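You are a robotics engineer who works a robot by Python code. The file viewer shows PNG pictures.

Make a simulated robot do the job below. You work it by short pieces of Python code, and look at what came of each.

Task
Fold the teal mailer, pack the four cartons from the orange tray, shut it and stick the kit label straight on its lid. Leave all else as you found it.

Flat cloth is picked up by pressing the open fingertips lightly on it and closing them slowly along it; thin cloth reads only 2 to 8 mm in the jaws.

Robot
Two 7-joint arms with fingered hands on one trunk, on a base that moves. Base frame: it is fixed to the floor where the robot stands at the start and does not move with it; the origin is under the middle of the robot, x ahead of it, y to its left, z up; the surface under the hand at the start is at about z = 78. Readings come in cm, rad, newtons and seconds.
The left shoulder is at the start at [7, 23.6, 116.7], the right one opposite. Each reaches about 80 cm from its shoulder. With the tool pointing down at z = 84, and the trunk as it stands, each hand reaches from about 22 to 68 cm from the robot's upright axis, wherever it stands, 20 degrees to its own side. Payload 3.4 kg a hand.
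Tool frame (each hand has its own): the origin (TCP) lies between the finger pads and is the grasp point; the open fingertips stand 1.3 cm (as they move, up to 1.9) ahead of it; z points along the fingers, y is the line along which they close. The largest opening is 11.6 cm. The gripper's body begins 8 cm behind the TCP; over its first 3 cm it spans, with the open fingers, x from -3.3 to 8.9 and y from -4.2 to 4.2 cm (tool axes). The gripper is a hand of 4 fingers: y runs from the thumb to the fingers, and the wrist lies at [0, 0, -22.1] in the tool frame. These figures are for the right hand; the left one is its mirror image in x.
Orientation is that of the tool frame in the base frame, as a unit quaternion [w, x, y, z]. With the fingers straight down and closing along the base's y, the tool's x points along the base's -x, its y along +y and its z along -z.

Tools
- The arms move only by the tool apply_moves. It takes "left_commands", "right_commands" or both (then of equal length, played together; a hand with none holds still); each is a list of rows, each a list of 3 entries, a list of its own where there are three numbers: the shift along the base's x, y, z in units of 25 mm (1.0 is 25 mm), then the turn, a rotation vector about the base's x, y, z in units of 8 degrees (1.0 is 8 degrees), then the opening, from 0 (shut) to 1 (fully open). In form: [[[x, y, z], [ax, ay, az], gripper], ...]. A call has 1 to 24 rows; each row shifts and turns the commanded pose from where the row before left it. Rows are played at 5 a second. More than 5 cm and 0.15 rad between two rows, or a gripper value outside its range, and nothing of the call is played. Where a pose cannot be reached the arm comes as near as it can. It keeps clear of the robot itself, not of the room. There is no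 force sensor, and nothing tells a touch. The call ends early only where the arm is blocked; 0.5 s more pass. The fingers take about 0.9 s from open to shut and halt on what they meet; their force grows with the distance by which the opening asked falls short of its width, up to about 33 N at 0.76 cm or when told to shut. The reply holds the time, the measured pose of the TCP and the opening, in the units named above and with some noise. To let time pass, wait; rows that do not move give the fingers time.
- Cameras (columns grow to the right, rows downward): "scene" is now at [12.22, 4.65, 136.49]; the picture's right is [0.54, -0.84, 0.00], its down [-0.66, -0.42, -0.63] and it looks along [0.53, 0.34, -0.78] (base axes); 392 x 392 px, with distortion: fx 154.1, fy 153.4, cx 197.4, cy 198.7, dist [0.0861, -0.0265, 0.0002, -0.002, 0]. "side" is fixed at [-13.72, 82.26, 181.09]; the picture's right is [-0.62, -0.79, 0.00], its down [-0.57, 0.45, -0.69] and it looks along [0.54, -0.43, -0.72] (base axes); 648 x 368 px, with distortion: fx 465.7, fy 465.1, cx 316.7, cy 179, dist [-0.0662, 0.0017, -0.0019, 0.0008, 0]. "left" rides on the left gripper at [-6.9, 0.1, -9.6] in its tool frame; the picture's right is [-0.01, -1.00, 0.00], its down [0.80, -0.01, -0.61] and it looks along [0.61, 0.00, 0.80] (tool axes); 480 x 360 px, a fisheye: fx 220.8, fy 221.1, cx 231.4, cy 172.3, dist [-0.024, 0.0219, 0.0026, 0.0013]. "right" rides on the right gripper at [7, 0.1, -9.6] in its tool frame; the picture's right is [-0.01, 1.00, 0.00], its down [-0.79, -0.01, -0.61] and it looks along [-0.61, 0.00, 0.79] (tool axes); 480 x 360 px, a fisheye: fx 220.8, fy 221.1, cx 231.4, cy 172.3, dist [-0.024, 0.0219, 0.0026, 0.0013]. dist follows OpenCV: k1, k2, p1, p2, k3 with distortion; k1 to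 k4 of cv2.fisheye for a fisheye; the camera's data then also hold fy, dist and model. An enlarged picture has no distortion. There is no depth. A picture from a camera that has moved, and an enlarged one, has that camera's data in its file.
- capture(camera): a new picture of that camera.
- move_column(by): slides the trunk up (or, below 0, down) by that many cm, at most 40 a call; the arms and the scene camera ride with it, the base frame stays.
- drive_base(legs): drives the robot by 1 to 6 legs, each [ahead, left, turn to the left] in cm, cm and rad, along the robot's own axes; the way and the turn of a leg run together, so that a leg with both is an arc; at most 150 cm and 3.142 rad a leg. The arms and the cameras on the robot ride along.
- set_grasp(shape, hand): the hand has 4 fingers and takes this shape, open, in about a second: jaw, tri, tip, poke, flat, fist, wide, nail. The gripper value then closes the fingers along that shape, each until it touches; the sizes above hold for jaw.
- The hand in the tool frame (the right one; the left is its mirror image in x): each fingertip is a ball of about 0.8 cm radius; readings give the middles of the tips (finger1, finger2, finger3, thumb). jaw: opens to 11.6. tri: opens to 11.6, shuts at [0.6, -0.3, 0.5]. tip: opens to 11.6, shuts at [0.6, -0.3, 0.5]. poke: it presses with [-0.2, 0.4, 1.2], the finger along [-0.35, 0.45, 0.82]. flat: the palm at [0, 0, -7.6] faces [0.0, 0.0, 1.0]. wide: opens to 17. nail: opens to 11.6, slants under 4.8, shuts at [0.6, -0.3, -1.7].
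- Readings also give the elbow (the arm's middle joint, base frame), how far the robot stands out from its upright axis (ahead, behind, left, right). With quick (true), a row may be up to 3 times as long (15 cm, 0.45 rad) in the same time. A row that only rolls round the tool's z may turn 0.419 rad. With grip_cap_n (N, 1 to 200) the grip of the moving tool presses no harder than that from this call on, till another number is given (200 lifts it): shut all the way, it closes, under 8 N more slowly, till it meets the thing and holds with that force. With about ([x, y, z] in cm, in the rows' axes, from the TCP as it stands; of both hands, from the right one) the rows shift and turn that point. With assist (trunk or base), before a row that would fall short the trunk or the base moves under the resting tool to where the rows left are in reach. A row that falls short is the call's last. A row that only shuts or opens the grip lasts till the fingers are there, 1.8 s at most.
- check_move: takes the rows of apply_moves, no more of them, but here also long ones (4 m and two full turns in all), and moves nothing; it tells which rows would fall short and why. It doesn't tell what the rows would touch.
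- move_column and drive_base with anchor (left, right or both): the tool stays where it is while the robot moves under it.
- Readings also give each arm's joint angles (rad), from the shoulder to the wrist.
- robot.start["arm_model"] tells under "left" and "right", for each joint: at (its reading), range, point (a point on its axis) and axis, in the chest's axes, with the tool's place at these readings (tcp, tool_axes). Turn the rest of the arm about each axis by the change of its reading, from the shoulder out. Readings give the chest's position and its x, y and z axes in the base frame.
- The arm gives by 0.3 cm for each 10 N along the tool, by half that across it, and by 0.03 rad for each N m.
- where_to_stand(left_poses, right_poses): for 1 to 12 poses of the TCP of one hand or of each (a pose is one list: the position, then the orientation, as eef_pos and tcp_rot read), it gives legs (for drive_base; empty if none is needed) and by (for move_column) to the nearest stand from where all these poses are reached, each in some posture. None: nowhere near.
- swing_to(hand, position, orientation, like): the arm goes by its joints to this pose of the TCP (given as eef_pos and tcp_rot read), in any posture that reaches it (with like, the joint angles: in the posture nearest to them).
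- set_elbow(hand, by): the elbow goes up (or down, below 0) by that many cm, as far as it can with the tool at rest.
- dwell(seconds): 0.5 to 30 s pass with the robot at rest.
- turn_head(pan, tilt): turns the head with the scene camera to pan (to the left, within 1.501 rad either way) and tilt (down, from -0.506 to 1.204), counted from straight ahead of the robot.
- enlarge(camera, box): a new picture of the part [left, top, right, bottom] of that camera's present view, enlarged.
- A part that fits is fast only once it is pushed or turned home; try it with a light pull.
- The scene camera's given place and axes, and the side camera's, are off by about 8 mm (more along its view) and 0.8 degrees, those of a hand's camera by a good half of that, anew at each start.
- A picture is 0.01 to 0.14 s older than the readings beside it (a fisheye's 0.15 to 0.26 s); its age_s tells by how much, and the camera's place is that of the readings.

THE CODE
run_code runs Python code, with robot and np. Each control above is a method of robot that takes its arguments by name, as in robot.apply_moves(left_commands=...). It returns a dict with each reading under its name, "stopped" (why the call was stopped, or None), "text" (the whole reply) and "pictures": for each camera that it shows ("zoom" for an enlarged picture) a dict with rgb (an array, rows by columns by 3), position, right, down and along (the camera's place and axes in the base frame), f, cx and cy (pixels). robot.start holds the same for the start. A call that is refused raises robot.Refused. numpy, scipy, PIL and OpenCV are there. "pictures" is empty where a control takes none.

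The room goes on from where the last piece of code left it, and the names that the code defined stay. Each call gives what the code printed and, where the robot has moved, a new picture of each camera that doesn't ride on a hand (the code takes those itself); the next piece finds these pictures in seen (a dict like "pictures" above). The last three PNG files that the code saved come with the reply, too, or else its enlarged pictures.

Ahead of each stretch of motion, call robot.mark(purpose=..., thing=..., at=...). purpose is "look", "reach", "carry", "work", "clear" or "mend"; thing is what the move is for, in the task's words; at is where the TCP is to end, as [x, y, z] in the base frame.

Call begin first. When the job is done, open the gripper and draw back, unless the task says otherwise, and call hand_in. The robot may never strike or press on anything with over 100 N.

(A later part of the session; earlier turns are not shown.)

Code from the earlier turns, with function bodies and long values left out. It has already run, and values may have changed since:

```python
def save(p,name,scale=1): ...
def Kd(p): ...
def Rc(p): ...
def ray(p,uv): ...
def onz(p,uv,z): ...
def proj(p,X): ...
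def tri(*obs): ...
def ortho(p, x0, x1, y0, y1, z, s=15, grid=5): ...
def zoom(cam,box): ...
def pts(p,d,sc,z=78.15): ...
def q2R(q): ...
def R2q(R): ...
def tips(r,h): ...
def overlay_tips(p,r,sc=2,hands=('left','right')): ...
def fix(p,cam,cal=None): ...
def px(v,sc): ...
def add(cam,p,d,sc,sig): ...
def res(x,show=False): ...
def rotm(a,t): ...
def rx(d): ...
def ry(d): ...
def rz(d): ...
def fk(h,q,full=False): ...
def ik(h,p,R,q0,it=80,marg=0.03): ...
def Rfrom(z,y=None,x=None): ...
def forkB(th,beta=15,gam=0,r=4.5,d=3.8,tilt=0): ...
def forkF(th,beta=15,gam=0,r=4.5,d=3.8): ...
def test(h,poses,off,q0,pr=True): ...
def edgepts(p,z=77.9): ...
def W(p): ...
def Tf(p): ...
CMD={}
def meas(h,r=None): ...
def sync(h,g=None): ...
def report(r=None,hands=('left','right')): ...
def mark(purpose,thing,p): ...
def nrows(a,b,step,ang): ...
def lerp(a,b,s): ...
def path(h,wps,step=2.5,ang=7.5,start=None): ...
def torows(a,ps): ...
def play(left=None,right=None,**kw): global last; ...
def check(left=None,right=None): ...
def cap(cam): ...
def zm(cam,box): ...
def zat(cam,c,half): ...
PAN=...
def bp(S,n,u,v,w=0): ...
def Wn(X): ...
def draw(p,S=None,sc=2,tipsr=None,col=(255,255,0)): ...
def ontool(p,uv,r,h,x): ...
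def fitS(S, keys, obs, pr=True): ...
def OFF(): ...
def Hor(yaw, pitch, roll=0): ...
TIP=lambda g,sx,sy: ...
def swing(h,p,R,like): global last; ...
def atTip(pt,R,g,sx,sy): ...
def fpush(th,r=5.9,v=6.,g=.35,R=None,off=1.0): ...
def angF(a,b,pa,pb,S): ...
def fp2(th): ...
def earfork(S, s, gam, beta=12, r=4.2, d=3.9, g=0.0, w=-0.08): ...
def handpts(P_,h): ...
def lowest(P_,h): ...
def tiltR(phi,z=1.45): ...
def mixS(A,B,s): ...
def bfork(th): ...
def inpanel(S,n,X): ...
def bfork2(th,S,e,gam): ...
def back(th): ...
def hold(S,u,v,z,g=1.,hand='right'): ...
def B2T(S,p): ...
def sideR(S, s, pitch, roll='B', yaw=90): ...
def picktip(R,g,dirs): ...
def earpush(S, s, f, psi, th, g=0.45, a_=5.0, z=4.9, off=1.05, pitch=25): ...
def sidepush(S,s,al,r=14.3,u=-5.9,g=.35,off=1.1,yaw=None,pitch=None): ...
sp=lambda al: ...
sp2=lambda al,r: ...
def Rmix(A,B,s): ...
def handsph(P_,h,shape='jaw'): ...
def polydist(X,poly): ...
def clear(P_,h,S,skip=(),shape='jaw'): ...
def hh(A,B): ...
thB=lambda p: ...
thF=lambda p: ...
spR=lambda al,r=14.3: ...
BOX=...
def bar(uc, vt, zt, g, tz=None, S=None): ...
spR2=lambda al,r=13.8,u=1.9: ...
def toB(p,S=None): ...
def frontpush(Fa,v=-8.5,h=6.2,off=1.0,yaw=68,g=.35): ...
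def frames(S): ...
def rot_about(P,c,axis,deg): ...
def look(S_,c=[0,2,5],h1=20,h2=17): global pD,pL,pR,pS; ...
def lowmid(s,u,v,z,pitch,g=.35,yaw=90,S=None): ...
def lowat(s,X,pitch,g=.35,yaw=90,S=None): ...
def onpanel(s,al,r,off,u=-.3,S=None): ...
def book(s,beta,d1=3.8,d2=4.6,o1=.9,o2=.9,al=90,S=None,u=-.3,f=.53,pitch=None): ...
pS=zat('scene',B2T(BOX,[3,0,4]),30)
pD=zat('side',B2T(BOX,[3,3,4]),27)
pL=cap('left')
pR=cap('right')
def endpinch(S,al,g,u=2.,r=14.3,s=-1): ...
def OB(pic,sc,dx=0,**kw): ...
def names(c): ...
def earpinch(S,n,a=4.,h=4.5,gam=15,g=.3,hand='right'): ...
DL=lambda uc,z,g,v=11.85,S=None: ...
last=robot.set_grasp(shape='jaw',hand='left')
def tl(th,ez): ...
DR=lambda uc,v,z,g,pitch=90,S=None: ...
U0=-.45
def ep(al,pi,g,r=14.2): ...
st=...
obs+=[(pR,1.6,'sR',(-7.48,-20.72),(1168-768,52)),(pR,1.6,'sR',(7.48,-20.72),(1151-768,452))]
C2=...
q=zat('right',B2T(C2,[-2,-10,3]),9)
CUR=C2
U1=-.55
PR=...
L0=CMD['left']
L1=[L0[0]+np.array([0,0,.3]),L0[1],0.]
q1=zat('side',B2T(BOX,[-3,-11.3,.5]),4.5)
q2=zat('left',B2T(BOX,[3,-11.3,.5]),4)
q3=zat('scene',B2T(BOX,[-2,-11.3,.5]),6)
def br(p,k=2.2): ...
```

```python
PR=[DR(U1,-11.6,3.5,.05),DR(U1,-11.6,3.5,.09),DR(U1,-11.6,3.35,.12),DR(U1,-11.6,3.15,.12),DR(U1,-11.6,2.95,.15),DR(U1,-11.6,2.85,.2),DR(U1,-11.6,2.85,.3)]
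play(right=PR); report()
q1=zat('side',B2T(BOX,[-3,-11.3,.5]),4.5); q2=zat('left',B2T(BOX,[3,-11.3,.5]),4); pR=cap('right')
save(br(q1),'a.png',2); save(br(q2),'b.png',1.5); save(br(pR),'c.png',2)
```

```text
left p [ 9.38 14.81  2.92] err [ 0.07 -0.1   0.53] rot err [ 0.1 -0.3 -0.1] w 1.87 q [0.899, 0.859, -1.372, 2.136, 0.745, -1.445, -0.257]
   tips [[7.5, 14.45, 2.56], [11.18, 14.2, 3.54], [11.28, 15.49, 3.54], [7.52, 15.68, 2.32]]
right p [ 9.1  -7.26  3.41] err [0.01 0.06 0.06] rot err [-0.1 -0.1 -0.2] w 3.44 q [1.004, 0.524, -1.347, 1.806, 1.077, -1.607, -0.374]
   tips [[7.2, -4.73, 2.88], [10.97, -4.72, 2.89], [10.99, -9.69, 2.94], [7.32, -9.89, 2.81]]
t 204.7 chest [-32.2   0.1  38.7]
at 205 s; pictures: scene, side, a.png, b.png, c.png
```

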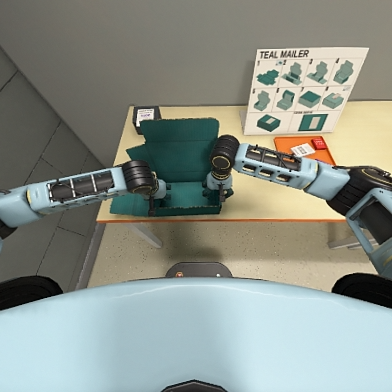

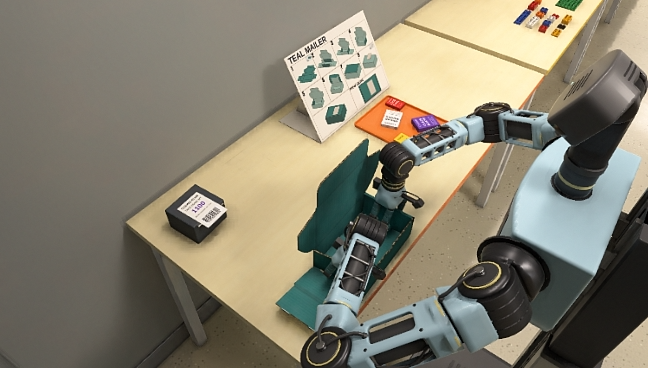

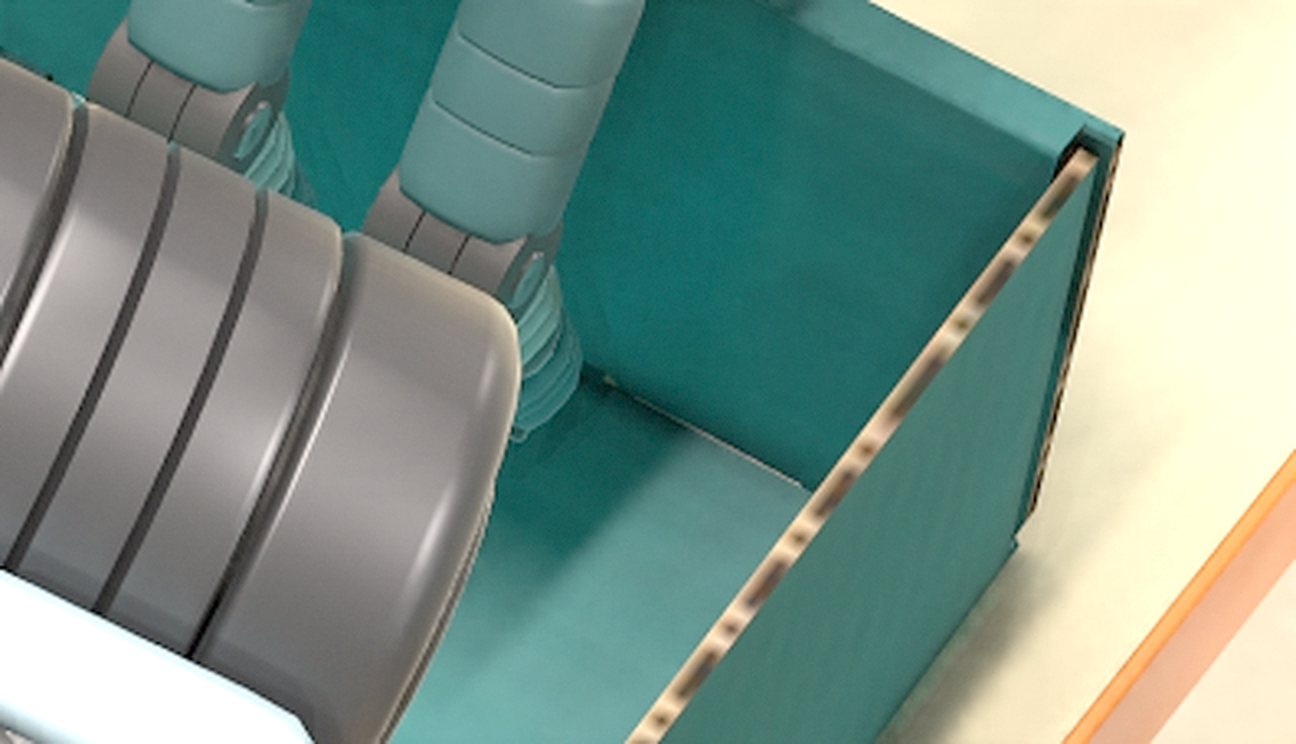

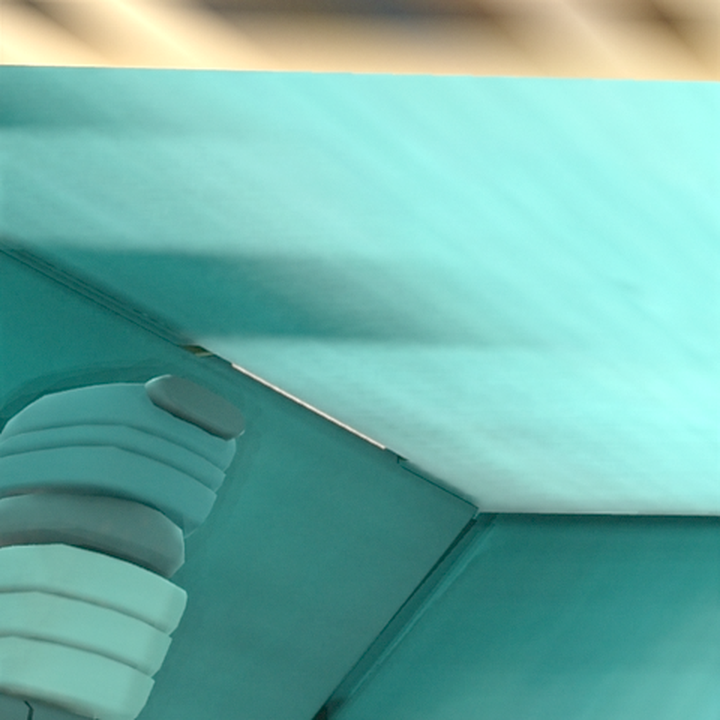

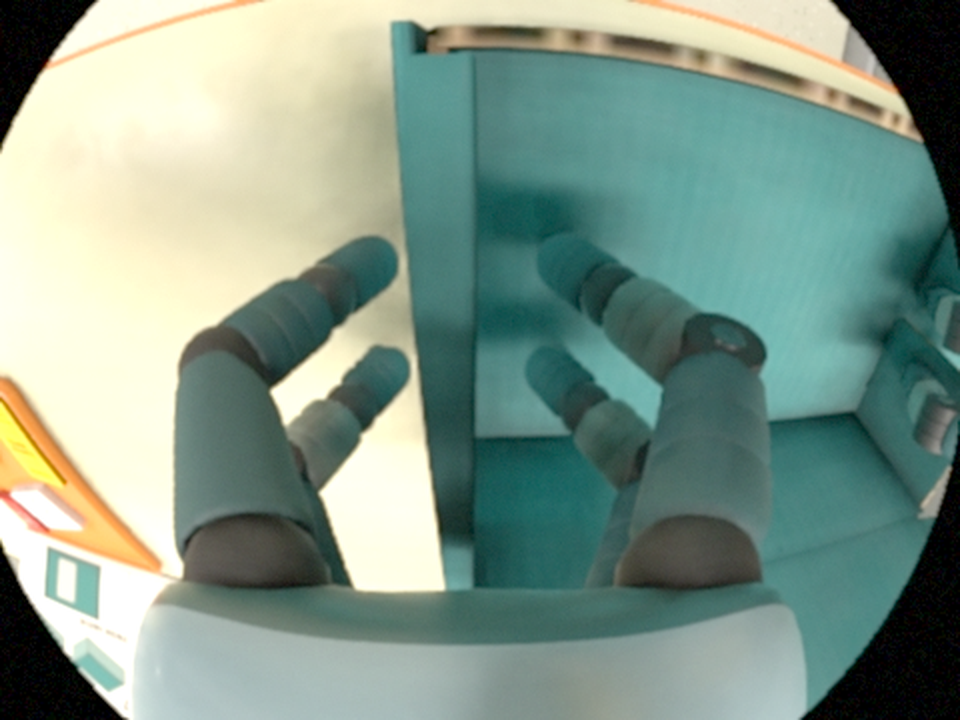

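```python
CUR.update(oR=87.5,sR=103,iR=78,F=90.5,B=92,oL=14,eFL=84,eBL=84)
PRh=path('right',[DR(U1,-10.7,2.2,.33),DR(U1,-10.7,1.3,.33),DR(U1,-10.7,.85,.33)],step=.8)
print([clear(P,'right',CUR,skip=('base',)) for P in PRh])
DLp=lambda uc,v,z,g,pitch=90,S=None:[B2T(S or BOX,[uc,v,z])-.5*sideR(S or BOX,1,pitch,'A',90)[:,2],sideR(S or BOX,1,pitch,'A',90),g]
L0=CMD['left']
wL=[(L0[0]+np.array([0,0,.5]),None,0.),(L0[0]+np.array([0,0,1.2]),None,.15),(L0[0]+np.array([0,.4,2.2]),None,.33),(L0[0]+np.array([-.3,.6,5]),None,.4),DLp(U0,13.5,10.8,.4,74),DLp(U0,24.5,11,.35,44),DLp(U0,30.3,8.3,.3,28),DLp(U0,30.4,5.6,.3,24)]
PL=path('left',wL,step=2.5,ang=8)
for P in PL: print(toB(P[0]).round(1),clear(P,'left',CUR),clear(P,'left',{**CUR,'oL':22},skip=('eFL','eBL')),lowest(P,'left'))
def epL(al,pi,g,r=14.2):
    R=sideR(BOX,1,pi,'A',90); return [onpanel(1,al,r,.05,u=U0)-.5*R[:,2],R,g]
PCL=[lowat(1,onpanel(1,a,r,.9,u=U0),pi,g) for a,r,g,pi in st]
PKL=[book(1,b,d1=4.2,d2=5.5,u=U0) for b in (10,50,90,130,170)]
check(left=PL+[epL(15,22,0),epL(30,22,0),epL(47,25,0)]+PCL+PKL)
```

```text
[(0.5, 'oR', 'tip'), (0.1, 'oR', 'tip'), (0.2, 'oR', 'tip'), (0.2, 'oR', 'tip'), (0.2, 'oR', 'tip')]
[ 0.2 10.6  2.9] (-0.9, 'eBL', 'fin') (0.7, 'base', 'tip') 0.96
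[ 0.2 10.6  3.6] (-0.8, 'eBL', 'tip') (1.2, 'oL', 'tip') 1.65
[ 0.2 11.   4.6] (0.1, 'eFL', 'tip') (1.6, 'oL', 'tip') 2.65
[ 0.1 11.1  6. ] (0.4, 'eFL', 'tip') (2.8, 'oL', 'tip') 4.05
[-0.1 11.2  7.4] (0.7, 'eFL', 'tip') (3.9, 'oL', 'tip') 5.45
[-0.2 12.   8.7] (1.6, 'eFL', 'tip') (4.4, 'wL', 'box') 6.63
[-0.3 12.8 10. ] (2.7, 'eFL', 'tip') (3.9, 'wL', 'box') 7.83
[-0.4 13.6 11.3] (3.8, 'wL', 'box') (3.8, 'wL', 'box') 9.04
[-0.4 15.9 11.3] (3.8, 'eFL', 'tip') (4.6, 'wL', 'box') 8.78
[-0.5 18.1 11.3] (4.8, 'eFL', 'tip') (4.5, 'iL', 'tip') 8.56
[-0.4 20.4 11.3] (5.1, 'wL', 'pip') (3.6, 'iL', 'tip') 8.36
[-0.4 22.6 11.3] (4.7, 'iL', 'tip') (2.7, 'iL', 'tip') 8.19
[-0.4 24.9 11.3] (4.1, 'iL', 'tip') (1.9, 'iL', 'tip') 8.06
[-0.4 26.8 10.4] (2.9, 'iL', 'tip') (1.0, 'iL', 'tip') 7.06
[-0.4 28.8  9.5] (2.5, 'iL', 'tip') (1.7, 'iL', 'tip') 6.09
[-0.4 30.7  8.5] (3.1, 'iL', 'tip') (3.3, 'iL', 'tip') 5.16
[-0.4 30.8  7.2] (2.6, 'iL', 'tip') (2.6, 'iL', 'tip') 3.77
[-0.4 30.9  5.8] (2.6, 'iL', 'tip') (1.7, 'iL', 'tip') 2.38
every row is in reach
left fingertips at the last pose, as now bent (base frame): [[31.5, 38.3, 81.8], [35.2, 39.1, 81.7], [34.9, 40.2, 82.0], [31.2, 39.5, 82.0]]
at 205 s; pictures: scene, side
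```

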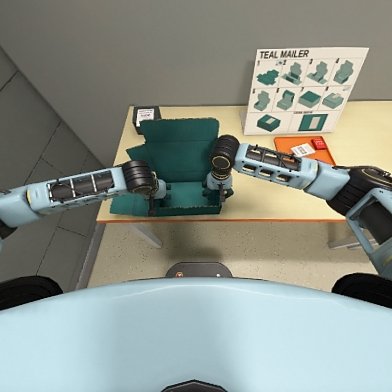

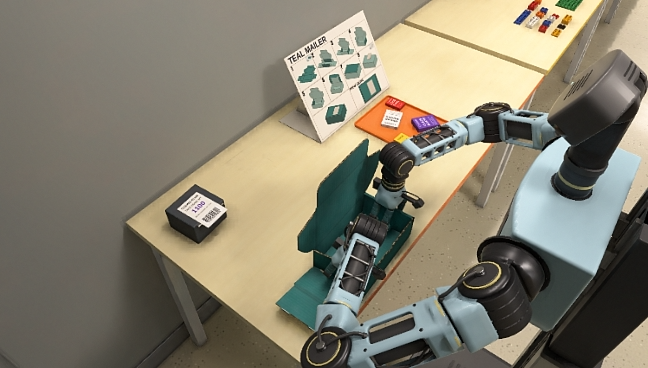

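```python
mark('work','base of the mailer (hold it down)',PRh[-1][0])
play(right=PRh); report(hands=('right',))
mark('reach','left side wall of the mailer',PL[-1][0])
play(left=PL); report()
look(CUR,c=[0,5,5],h1=22,h2=17)
```

```text
right p [ 9.13 -6.38  1.73] err [0.06 0.04 0.38] rot err [ 0.3 -0.2 -0.2] w 3.73 q [0.981, 0.49, -1.368, 1.761, 1.045, -1.571, -0.377]
   tips [[7.19, -3.8, 1.34], [10.97, -3.79, 1.41], [11.1, -9.02, 1.23], [7.43, -9.12, 1.14]]
t 206.0 chest [-32.2   0.1  38.9]
left p [ 8.24 35.26  5.78] err [ 0.08  0.14 -0.02] rot err [0.1 0.1 0.1] w 3.41 q [0.585, 1.237, -1.061, 1.145, 2.627, -1.468, -2.093]
   tips [[6.4, 33.73, 7.82], [10.16, 33.83, 7.94], [10.07, 35.87, 3.35], [6.28, 35.81, 3.19]]
right p [ 9.16 -6.37  1.73] err [0.09 0.05 0.38] rot err [ 0.3 -0.3  0.1] w 3.79 q [0.997, 0.501, -1.386, 1.77, 1.061, -1.557, -0.374]
   tips [[7.15, -3.68, 1.29], [11.05, -3.43, 1.32], [11.14, -9.01, 1.23], [7.47, -9.13, 1.14]]
t 210.3 chest [-32.1   0.2  38.9]
at 210 s; pictures: scene, side, a.png, b.png, c.png
```

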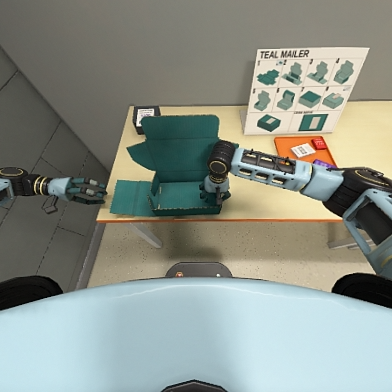

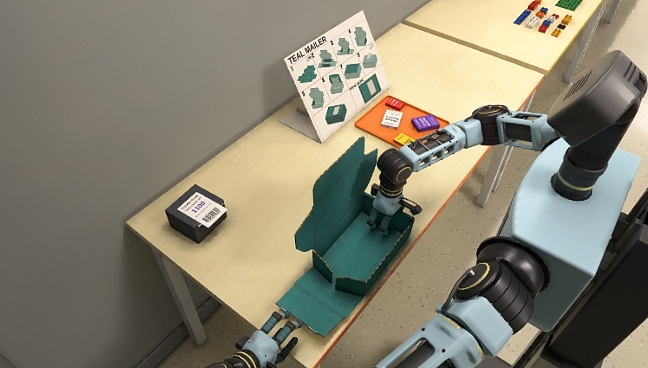

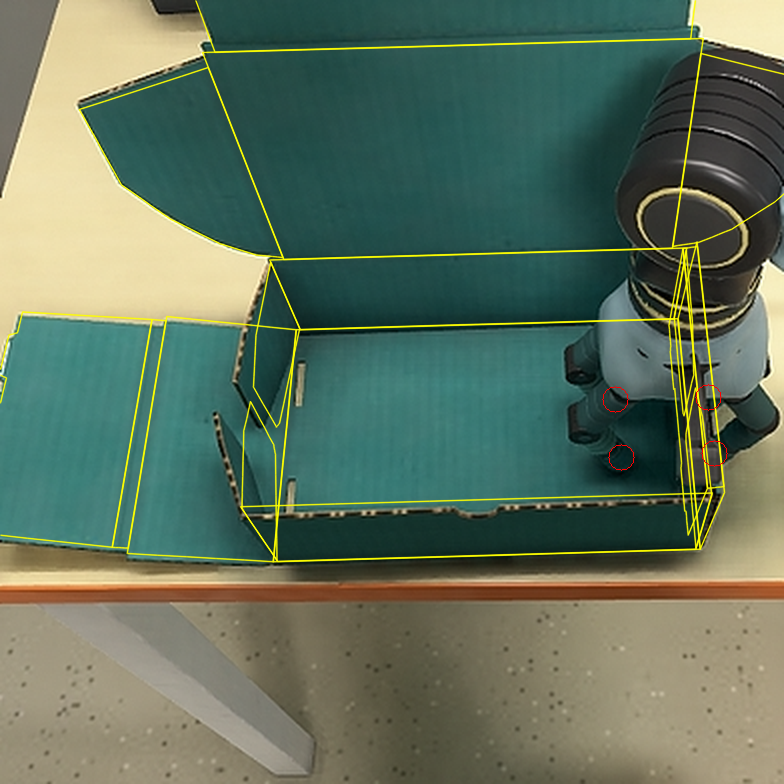

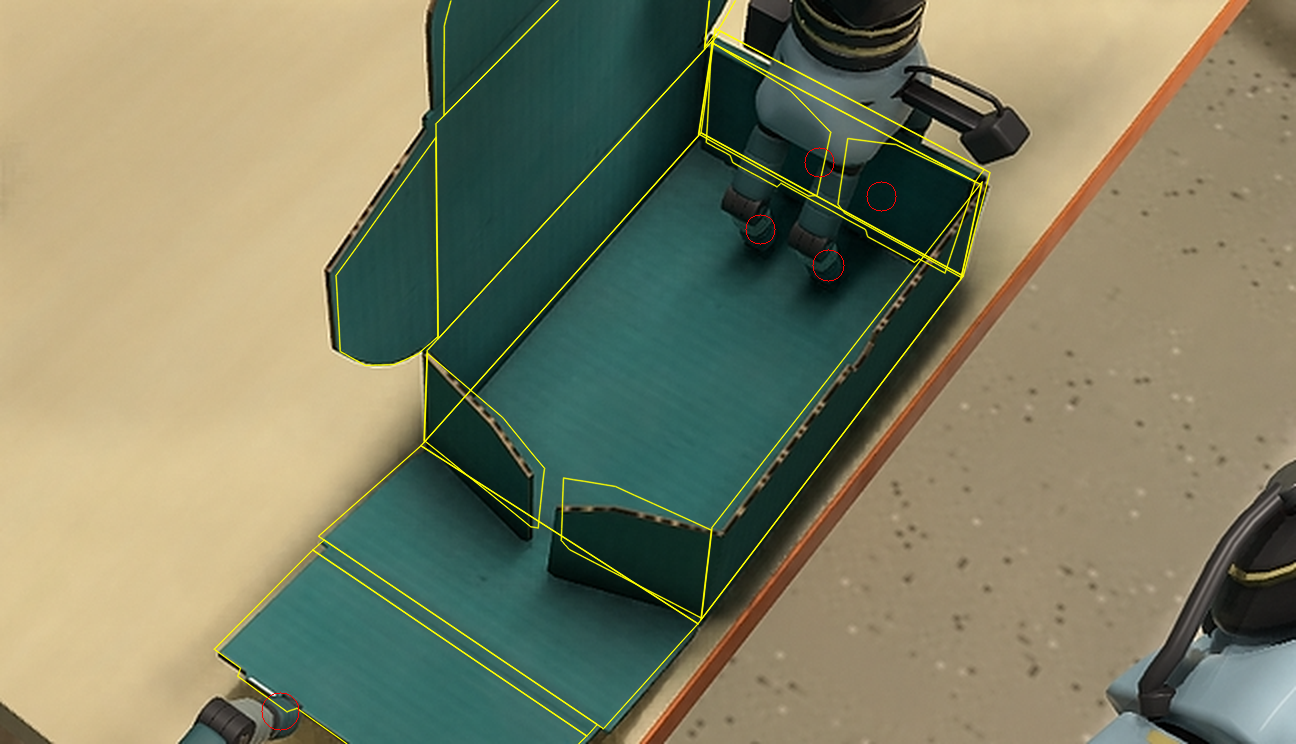

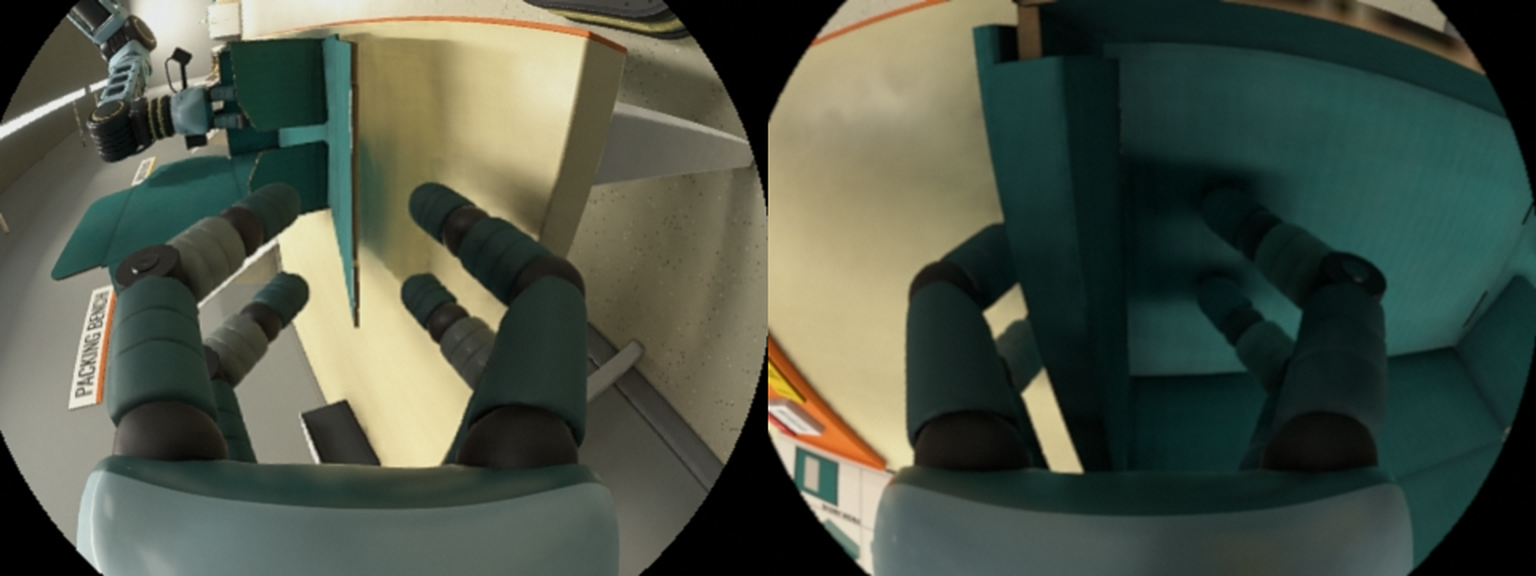

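```python
obs=OB(pS,2,FLt=(244,517),FLb=(276,562),FRb=(699,549),BLt=(271,260),BLb=(298,332),eFLt=(216,414),eBLt=(235,382),eBLb=(259,428),oLf=(127,557),oLb=(167,320),iLb=(20,315),wL1=(79,104),wL2=(120,183))
obs+=OB(pD,2,FLt=(721,533),FLb=(701,621),BLt=(426,354),BLb=(424,443),eFLt=(557,510),eFLb=(549,572),eBLt=(531,476),eBLb=(530,540),iLb=(218,654),oLb=(321,538),wL1=(327,272),wL2=(333,348),FRb=(963,276))
obs+=OB(pL,1.6,iLb=(357,325),iLf=(353,43),FLt=(232,42))
CUR=fitS({**CUR,'eFL':73,'eBL':76},['u','v','yaw','F','B','lid','eFL','eBL','oL'],obs)
BOX.update({k:CUR[k] for k in ('u','v','yaw')})
```

```text
{'u': 9.27, 'v': 4.27, 'yaw': 1.81, 'F': 88.26, 'B': 90.47, 'lid': -2.41, 'eFL': 69.69, 'eBL': 76.85, 'oL': 14.93} res 5.8
at 210 s; pictures: none, as the robot has not moved
```

```python
a0=CUR['oL']
PR1=path('right',[DR(U1,-10.9,3.5,.36),DR(U1,-11,9.8,.4),DR(-.4,-6,10.6,.45),DR(-.3,10.5,10.2,.45),DR(-.25,12.4,8.3,.45),DR(-.25,12.4,4.7,.45)],step=3)
PR1+=path('right',[DR(-.25,8.9,4.7,.45)],step=1.3,start=PR1[-1])
PL1=path('left',[epL(a0,23,.3),epL(a0,23,.3),epL(a0,23,.1),epL(a0,23,0.,14.0),epL(a0,23,0.,13.75)],step=1.5)
k=len(PR1)-3-len(PL1)
PL1=[CMD['left']]*k+PL1+[PL1[-1]]*3
PL2=[epL(a,23,0.,13.75) for a in (18,23,28,33)]
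PR2=[PR1[-1]]*len(PL2)
PR3=path('right',[DR(-.25,9.6,7.5,.45),DR(-.3,8,10.2,.42),DR(U1,-8.5,10.6,.36),DR(U1,-11,9.4,.36)],step=3,start=PR1[-1])
for P in PR1+PR3: print(toB(P[0]).round(1),clear(P,'right',CUR),hh(PL2[-1],P)[0])
print([lowest(P,'left') for P in PL1[-5:]])
check(left=PL1+PL2,right=PR1+PR2+PR3)
```

```text
[ -0.6 -10.9   4. ] (0.5, 'oR', 'tip') 27.8
[ -0.6 -10.9   6.1] (0.5, 'oR', 'tip') 27.9
[ -0.5 -11.    8.2] (0.5, 'oR', 'tip') 28.1
[ -0.6 -11.   10.3] (1.4, 'sR', 'tip') 28.4
[-0.5 -8.5 10.7] (1.2, 'sR', 'tip') 26.1
[-0.4 -6.  11.1] (2.3, 'tuck', 'box') 23.7
[-0.4 -3.2 11. ] (2.3, 'tuck', 'box') 21.0
[-0.4 -0.5 11. ] (2.3, 'tuck', 'box') 18.4
[-0.3  2.2 10.9] (2.3, 'tuck', 'box') 15.8
[-0.3  5.  10.8] (2.2, 'tuck', 'box') 13.2
[-0.3  7.8 10.8] (2.2, 'tuck', 'box') 10.5
[-0.3 10.5 10.7] (2.1, 'eFL', 'tip') 7.8
[-0.2 12.4  8.8] (1.4, 'eFL', 'tip') 5.5
[-0.2 12.4  7. ] (0.6, 'eFL', 'tip') 4.9
[-0.2 12.4  5.2] (0.6, 'eFL', 'tip') 4.4
[-0.2 11.2  5.2] (-0.5, 'eFL', 'tip') 5.6
[-0.2 10.1  5.2] (-0.9, 'eBL', 'tip') 6.8
[-0.2  8.9  5.2] (-0.3, 'eBL', 'fin') 7.9
[-0.2  9.6  8. ] (-0.0, 'eBL', 'tip') 7.9
[-0.3  8.8  9.4] (1.4, 'eBL', 'tip') 9.2
[-0.3  8.  10.7] (2.2, 'tuck', 'box') 10.4
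[-0.3  5.3 10.8] (2.2, 'tuck', 'box') 13.1
[-0.4  2.5 10.8] (2.3, 'tuck', 'box') 15.6
[-0.4 -0.2 10.9] (2.3, 'tuck', 'box') 18.2
[-0.5 -3.  11. ] (2.4, 'tuck', 'box') 20.9
[-0.5 -5.8 11. ] (2.4, 'tuck', 'box') 23.6
[-0.6 -8.5 11.1] (1.6, 'sR', 'tip') 26.2
[ -0.6 -11.    9.9] (0.9, 'oR', 'tip') 28.4
[0.91, 0.84, 0.84, 0.84, 0.84]
every row is in reach
left fingertips at the last pose, as now bent (base frame): [[28.1, 49.8, 87.9], [31.8, 50.8, 87.9], [31.2, 52.7, 83.3], [27.6, 51.7, 83.2]]
right fingertips at the last pose, as now bent (base frame): [[36.2, 19.8, 87.3], [39.8, 21.1, 87.3], [41.3, 15.7, 87.3], [37.8, 14.7, 87.3]]
at 210 s; pictures: scene, side
```

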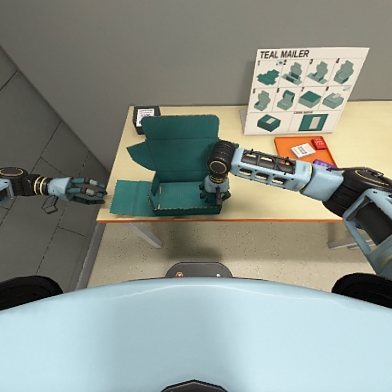

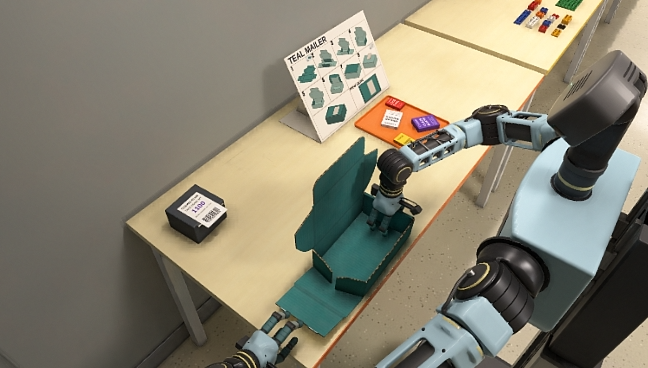

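```python
PR1=path('right',[DR(U1,-10.9,3.5,.36),DR(U1,-11,9.9,.4),DR(-.4,-6,10.6,.45),DR(-.3,10.8,10.2,.45),DR(-.25,12.8,8.5,.45),DR(-.25,12.8,4.7,.45)],step=3)
PR1+=path('right',[DR(-.25,8.9,4.7,.45)],step=1.3,start=PR1[-1])
PL1=path('left',[epL(a0,23,.3),epL(a0,23,.3),epL(a0,23,.1),epL(a0,23,0.,14.0),epL(a0,23,0.,13.75)],step=1.5)
PL1=[CMD['left']]*(len(PR1)-5-len(PL1))+PL1+[PL1[-1]]*5
PR3=path('right',[DR(-.25,9.4,7.2,.45),DR(-.3,8.6,9,.45),DR(-.4,3,8.6,.6),DR(-.5,-2.2,6,.85),DR(-.5,-3.1,3.2,1.)],step=3,start=PR1[-1])
mark('work','left side wall of the mailer',PCL[-1][0])
play(left=PL1+PL2,right=PR1+[PR1[-1]]*len(PL2)+PR3); report()
look({**CUR,'oL':33,'eFL':85,'eBL':85},c=[0,5,5],h1=22,h2=17)
```

```text
left p [ 8.27 28.46  7.74] err [ 0.21  0.09 -0.15] rot err [-0.   0.2  0.1] w 0.11 q [0.525, 1.309, -1.019, 1.466, 2.646, -1.246, -1.976]
   tips [[6.45, 27.76, 8.15], [10.22, 27.95, 8.13], [10.08, 28.41, 7.04], [6.37, 28.25, 7.12]]
right p [8.78 1.09 3.74] err [-0.09 -0.06  0.04] rot err [ 0.1 -0.   0.2] w 11.57 q [1.065, 0.262, -1.415, 1.635, 1.084, -1.609, -0.281]
   tips [[6.63, 7.64, 3.32], [10.43, 7.8, 3.28], [10.91, -5.36, 3.16], [7.22, -5.59, 3.23]]
t 218.4 chest [-31.9   0.2  38.7]
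at 218 s; pictures: scene, side, a.png, b.png, c.png
```

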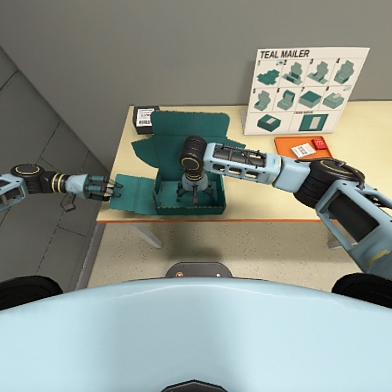

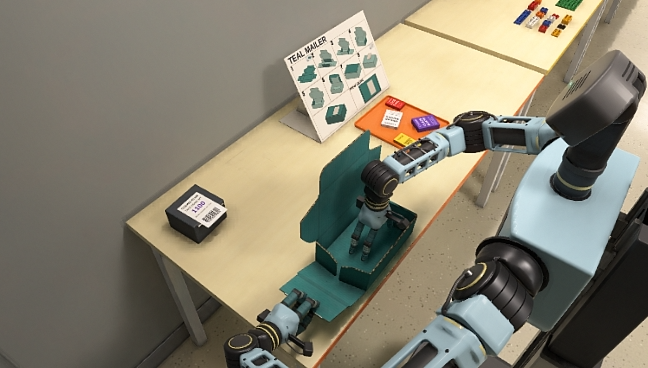

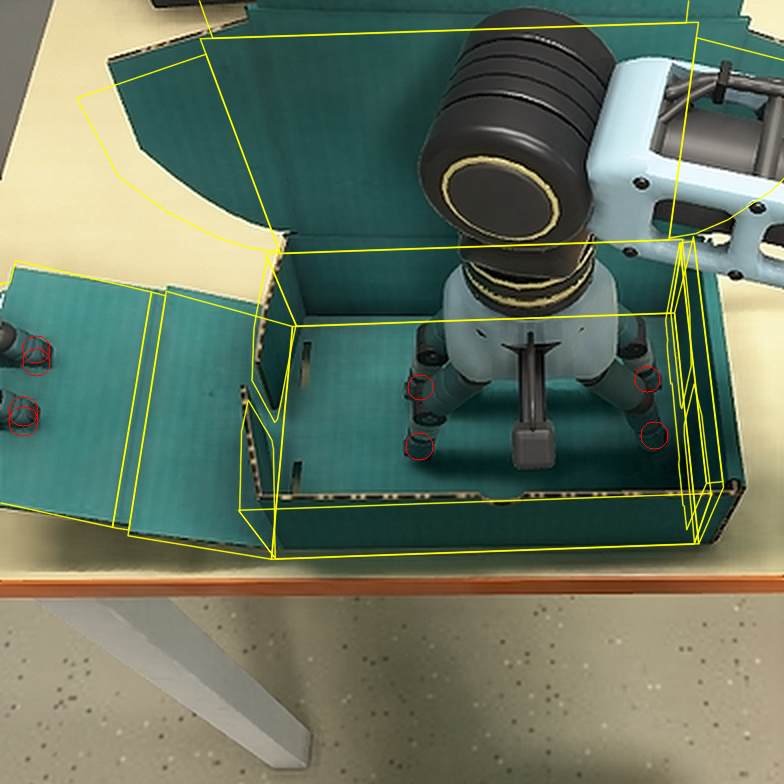

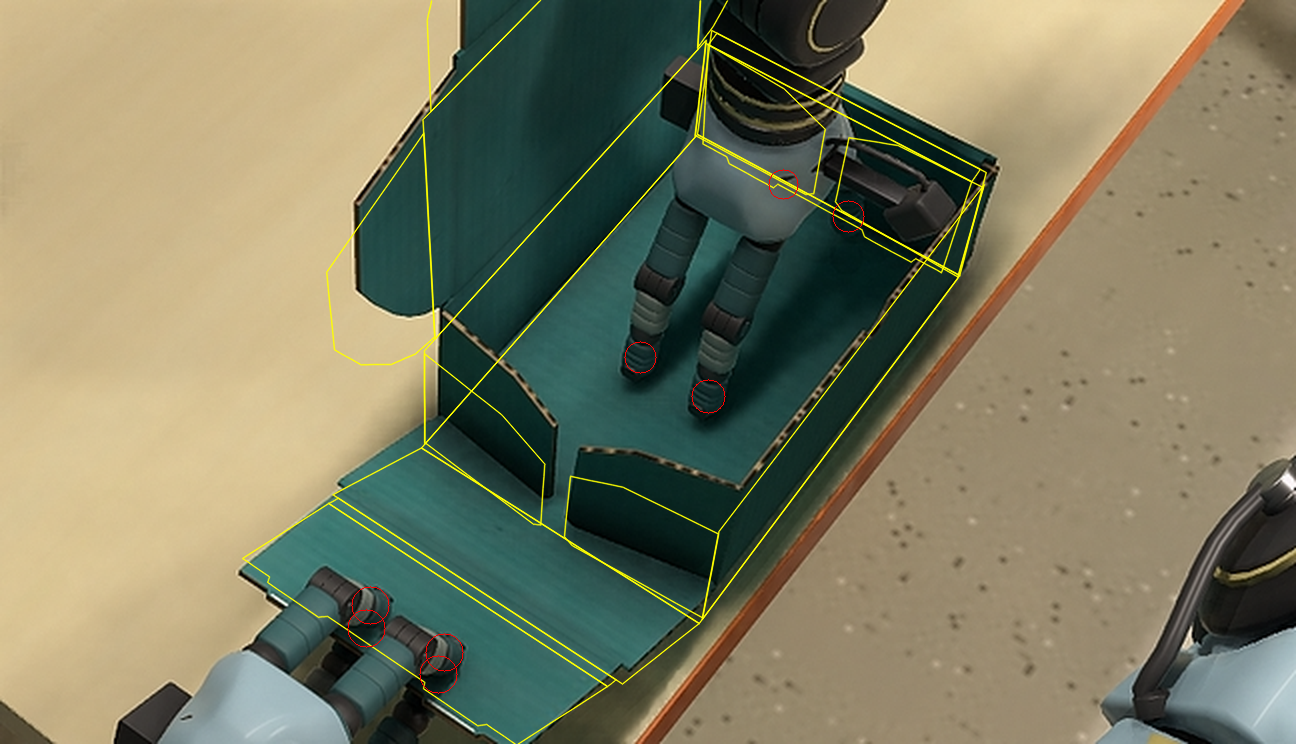

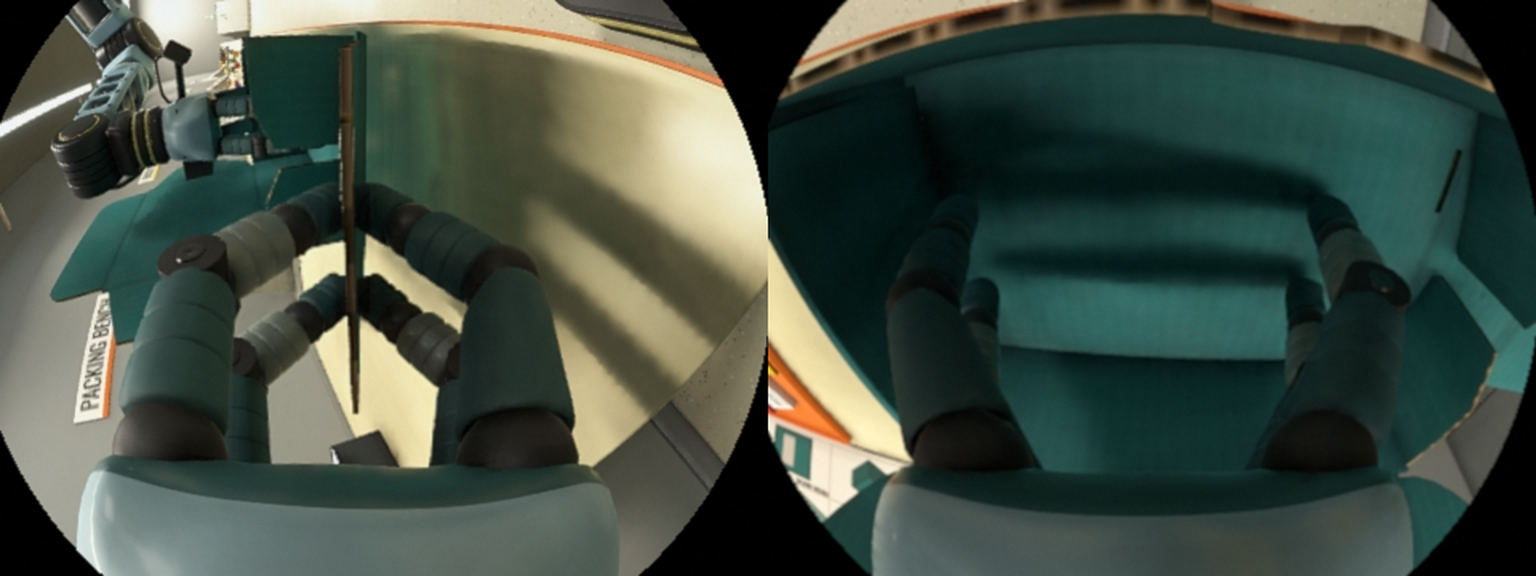

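```python
obs=OB(pS,2,FLt=(260,497),FLb=(274,549),FRb=(712,543),FRt=(736,491),BLt=(286,235),BLb=(299,317),eFLt=(244,385),eBLt=(259,362),oLf=(131,536),oLb=(167,290),iLb=(14,267),wL1=(108,62),wL2=(140,149))
obs+=OB(pD,2,FLt=(741,487),FLb=(714,591),BLt=(442,310),BLb=(438,415),eFLt=(581,450),eFLb=(568,515),eBLt=(556,426),eBLb=(551,496),iLb=(238,571),oLb=(338,484),oLf=(627,671),wL1=(357,202),wL2=(358,290),FRb=(967,265))
obs+=OB(pL,1.6,iLb=(355,412),FLt=(246,39))
CUR=fitS({**CUR,'eFL':82,'eBL':82,'roll':-3,'oL':26},['u','v','yaw','roll','F','B','lid','eFL','eBL','oL','sL'],obs)
BOX.update({k:CUR[k] for k in ('u','v','yaw')})
pa,Ra=meas('left'); print(inpanel(CUR,'oL',pa+.5*Ra[:,2]), toB(meas('right')[0]))
```

```text
{'u': 9.24, 'v': 3.42, 'yaw': 1.94, 'roll': -3.9, 'F': 88.67, 'B': 89.71, 'lid': -2.19, 'eFL': 77.81, 'eBL': 81.83, 'oL': 19.71, 'sL': 1.19} res 4.0
[-0.12 25.86  0.15] [-0.54257032 -2.30905284  3.74      ]
at 218 s; pictures: none, as the robot has not moved
```

```python
HR=DR(-.5,-3.1,.42,1.)
PR=path('right',[DR(-.5,-3.0,2.4,1.),DR(-.5,-3.1,1.6,1.),DR(-.5,-3.1,.9,1.),HR,HR])
PL=[CMD['left'],lerp(CMD['left'],epL(33,23,0,13.76),.5),epL(33,23,0,13.76),epL(33,23,0,13.76),epL(34,23,0,13.76),epL(38,24,0,13.76),epL(43,24.5,0,13.76),epL(47,25,0,13.76)]
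PCL=[lowat(1,onpanel(1,a,r,.9,u=U0),pi,g) for a,r,g,pi in st]
play(left=PL+PCL[:9],right=PR); report()
CUR.update(roll=0,oL=75,sL=0,eFL=88,eBL=88)
look(CUR,c=[0,5,7],h1=22,h2=17)
```

```text
left p [ 8.45 18.73 11.59] err [ 0.17  0.29 -0.03] rot err [ 0.3  0.2 -0. ] w 11.55 q [0.374, 1.093, -0.899, 1.497, 2.878, -1.257, -2.072]
   tips [[6.58, 18.31, 18.21], [10.41, 18.51, 18.19], [10.43, 18.13, 4.94], [6.52, 18.09, 4.99]]
right p [8.91 0.52 1.47] err [0.07 0.22 0.55] rot err [ 0.1 -0.1  0.2] w 11.42 q [1.033, 0.276, -1.438, 1.606, 1.052, -1.56, -0.309]
   tips [[6.76, 7.07, 1.05], [10.49, 7.22, 1.11], [11.06, -5.93, 0.89], [7.24, -6.17, 1.05]]
t 222.3 chest [-32.2   0.3  38.8]
at 222 s; pictures: scene, side, a.png, b.png, c.png
```

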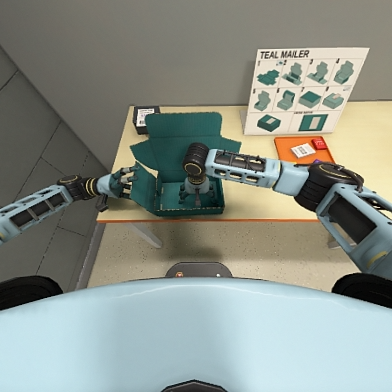

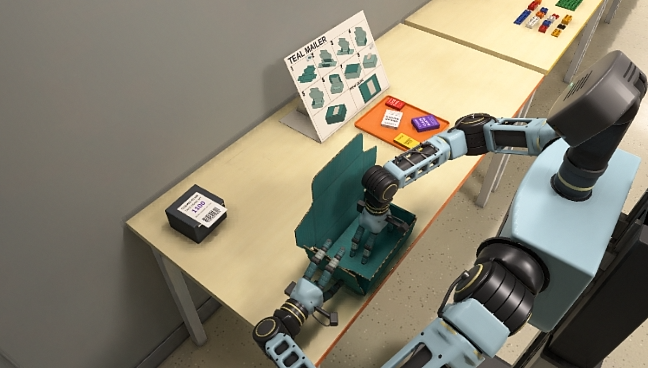

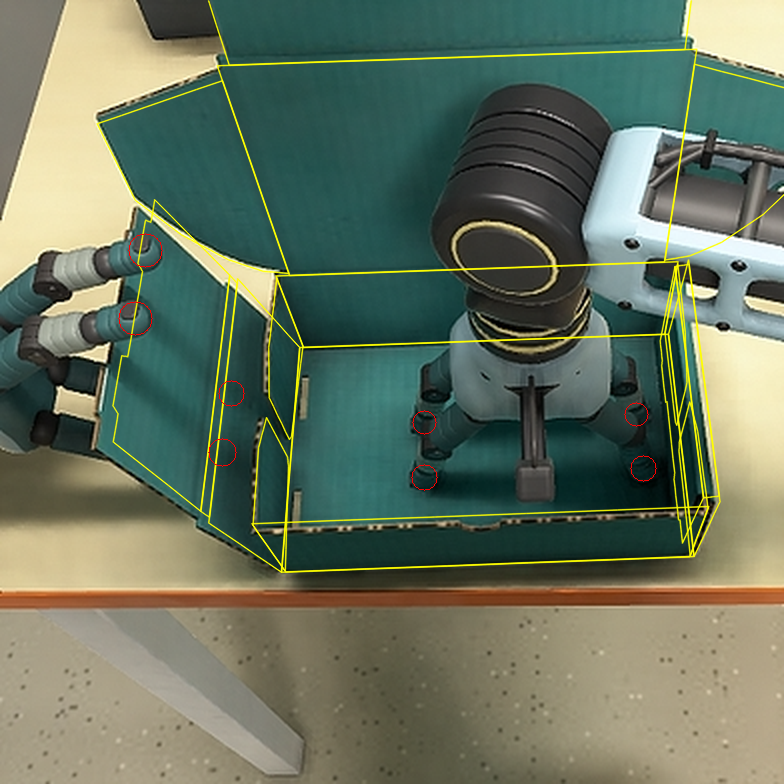

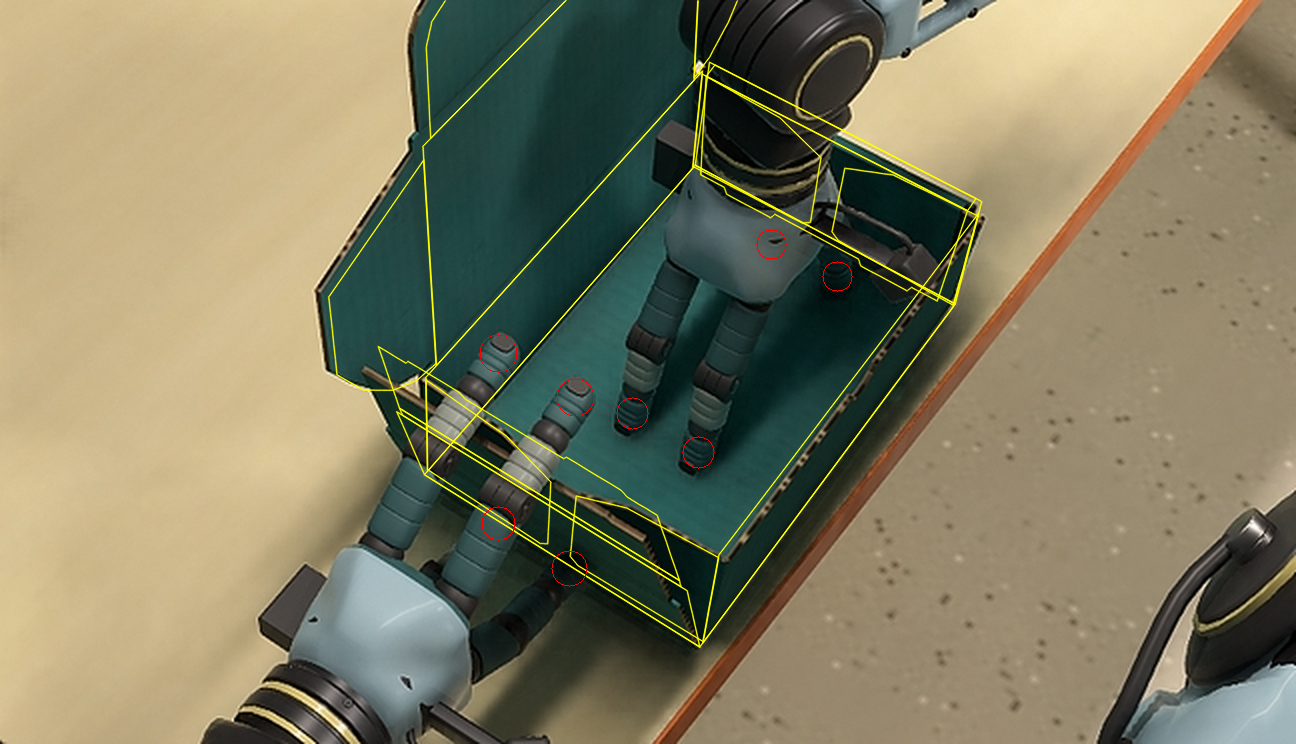

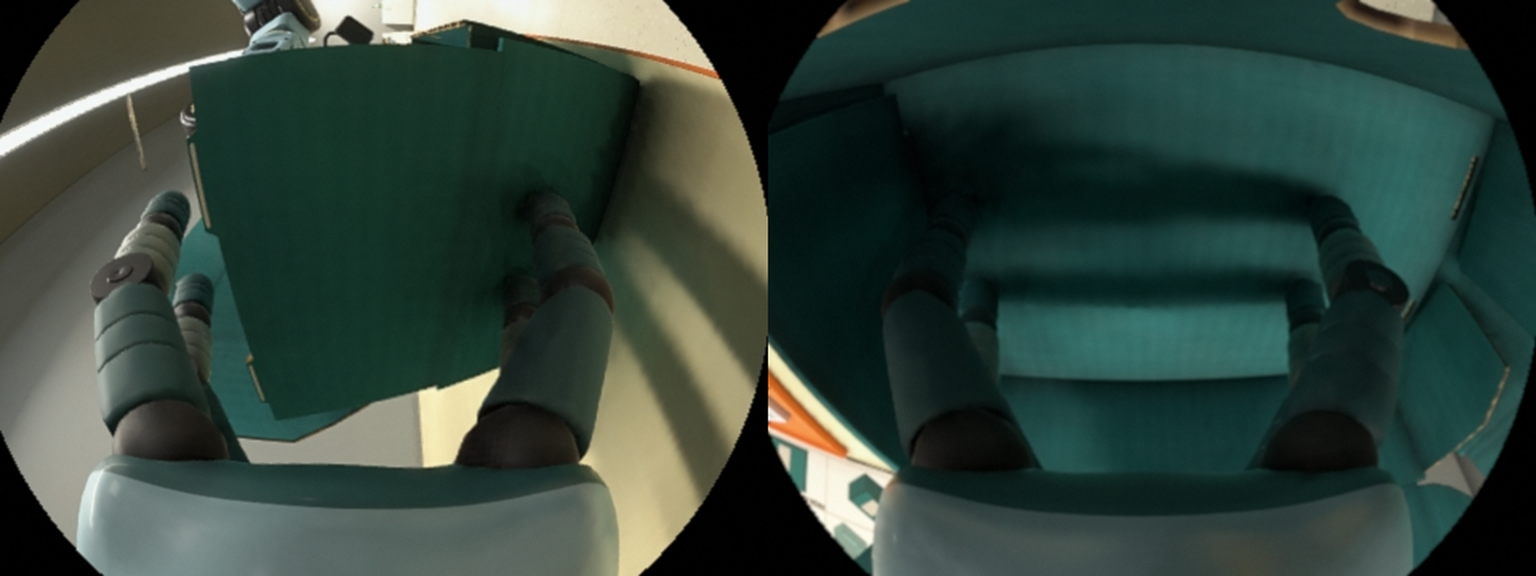

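```python
SB={**BOX,'v':BOX['v']-.22}
PS=[lowat(1,onpanel(1,a,r,.9,u=U0,S=SB),pi,g) for a,r,g,pi in [(80,4.9,1,-2.5),(85.5,4.7,1,-3),(89.5,4.5,1,-3),(89.5,4.0,.95,-2.5),(89.5,3.6,.85,-2)]]
PK=[book(1,b,d1=4.2,d2=6.35,o1=.95,o2=.9,al=89.8,u=U0,S=SB,f=.9) for b in [3,9,16,24,34,45]]
for P in PK: P[2]=.85
bs=[(56,6.3),(68,6.2),(80,6.0),(92,5.8),(104,5.6),(116,5.4),(128,5.2),(140,5.0)]
PK+=[book(1,b,d1=4.2,d2=d,o1=.92,o2=.9,al=89.8,u=U0-.1,S=SB,f=min(b-3,105)/b) for b,d in bs]
print([hh(P,CMD['right'])[0] for P in PK])
check(left=PS+PK)
```

```text
[8.1, 8.1, 8.1, 8.1, 7.1, 5.8, 4.7, 3.9, 3.5, 2.7, 1.9, 1.8, 2.2, 2.7]
every row is in reach
left fingertips at the last pose, as now bent (base frame): [[33.3, 30.4, 83.0], [37.0, 31.4, 83.0], [33.4, 44.1, 81.3], [29.7, 43.1, 81.4]]
at 222 s; pictures: scene, side
```

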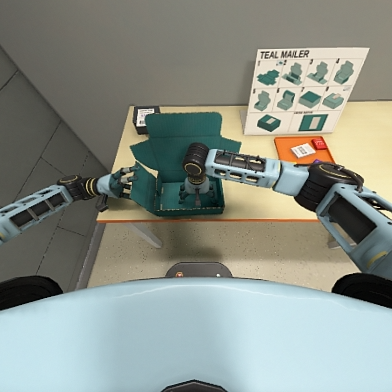

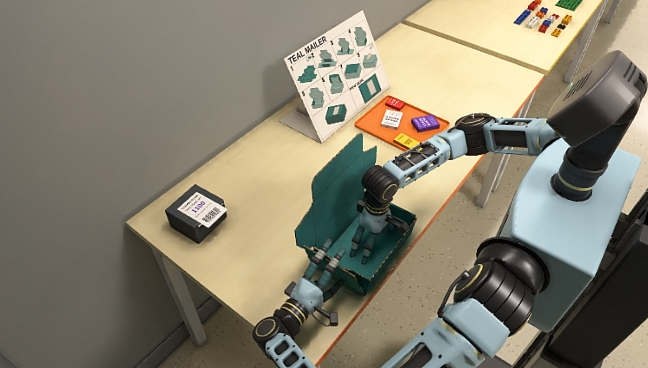

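```python
pa,Ra=meas('right')
for g in (1.,.85,.7):
  print(g,[clear([pa,Ra,g],'right',{**CUR,'oL':90,'sL':min(b-3,105),'iL':b-min(b-3,105)},skip=[k for k in PAN if k!='iL'])[::2] for b in (80,92,98,104,110,116,128,140)])
```

```text
1.0 [(2.2, 'prox'), (1.3, 'pip'), (0.6, 'pip'), (0.2, 'pip'), (0.4, 'pip'), (0.6, 'fin'), (1.0, 'fin'), (1.8, 'tip')]
0.85 [(2.3, 'prox'), (1.4, 'pip'), (0.7, 'pip'), (0.4, 'pip'), (0.6, 'pip'), (1.0, 'fin'), (1.6, 'fin'), (2.6, 'tip')]
0.7 [(2.4, 'prox'), (1.5, 'pip'), (0.9, 'pip'), (0.6, 'pip'), (0.8, 'pip'), (1.4, 'pip'), (2.3, 'fin'), (3.3, 'fin')]
at 222 s; pictures: none, as the robot has not moved
```

```python
PR=[DR(-.5,-3.1,.7,1.),DR(-.5,-3.75,.7,.9),DR(-.5,-4.35,.7,.8),DR(-.5,-4.35,.4,.8),DR(-.5,-4.35,.35,.8)]
mark('work','left inner wall of the mailer',book(1,180,u=U0)[0])
play(left=[CMD['left']]*3+PS+PK,right=PR); report()
CUR.update(oL=90,sL=105,iL=35,eFL=90,eBL=90)
look(CUR,c=[0,5,5],h1=18,h2=15)
```

```text
left p [ 8.51 13.45  4.88] err [ 0.17 -0.02  0.16] rot err [ 0.1 -0.2  0. ] w 4.47 q [0.894, 0.817, -1.196, 1.988, 1.159, -1.496, -0.464]
   tips [[6.71, 10.2, 4.88], [10.53, 10.37, 4.94], [10.37, 16.0, 4.26], [6.52, 16.11, 4.09]]
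right p [ 8.91 -0.81  1.69] err [0.03 0.13 0.84] rot err [-0.1 -0.1  0.1] w 9.21 q [1.03, 0.314, -1.433, 1.635, 1.058, -1.564, -0.319]
   tips [[6.89, 4.52, 1.15], [10.65, 4.45, 1.15], [11.01, -6.24, 1.17], [7.3, -6.08, 1.17]]
t 227.3 chest [-32.2   0.1  39. ]
at 227 s; pictures: scene, side, a.png, b.png, c.png
```

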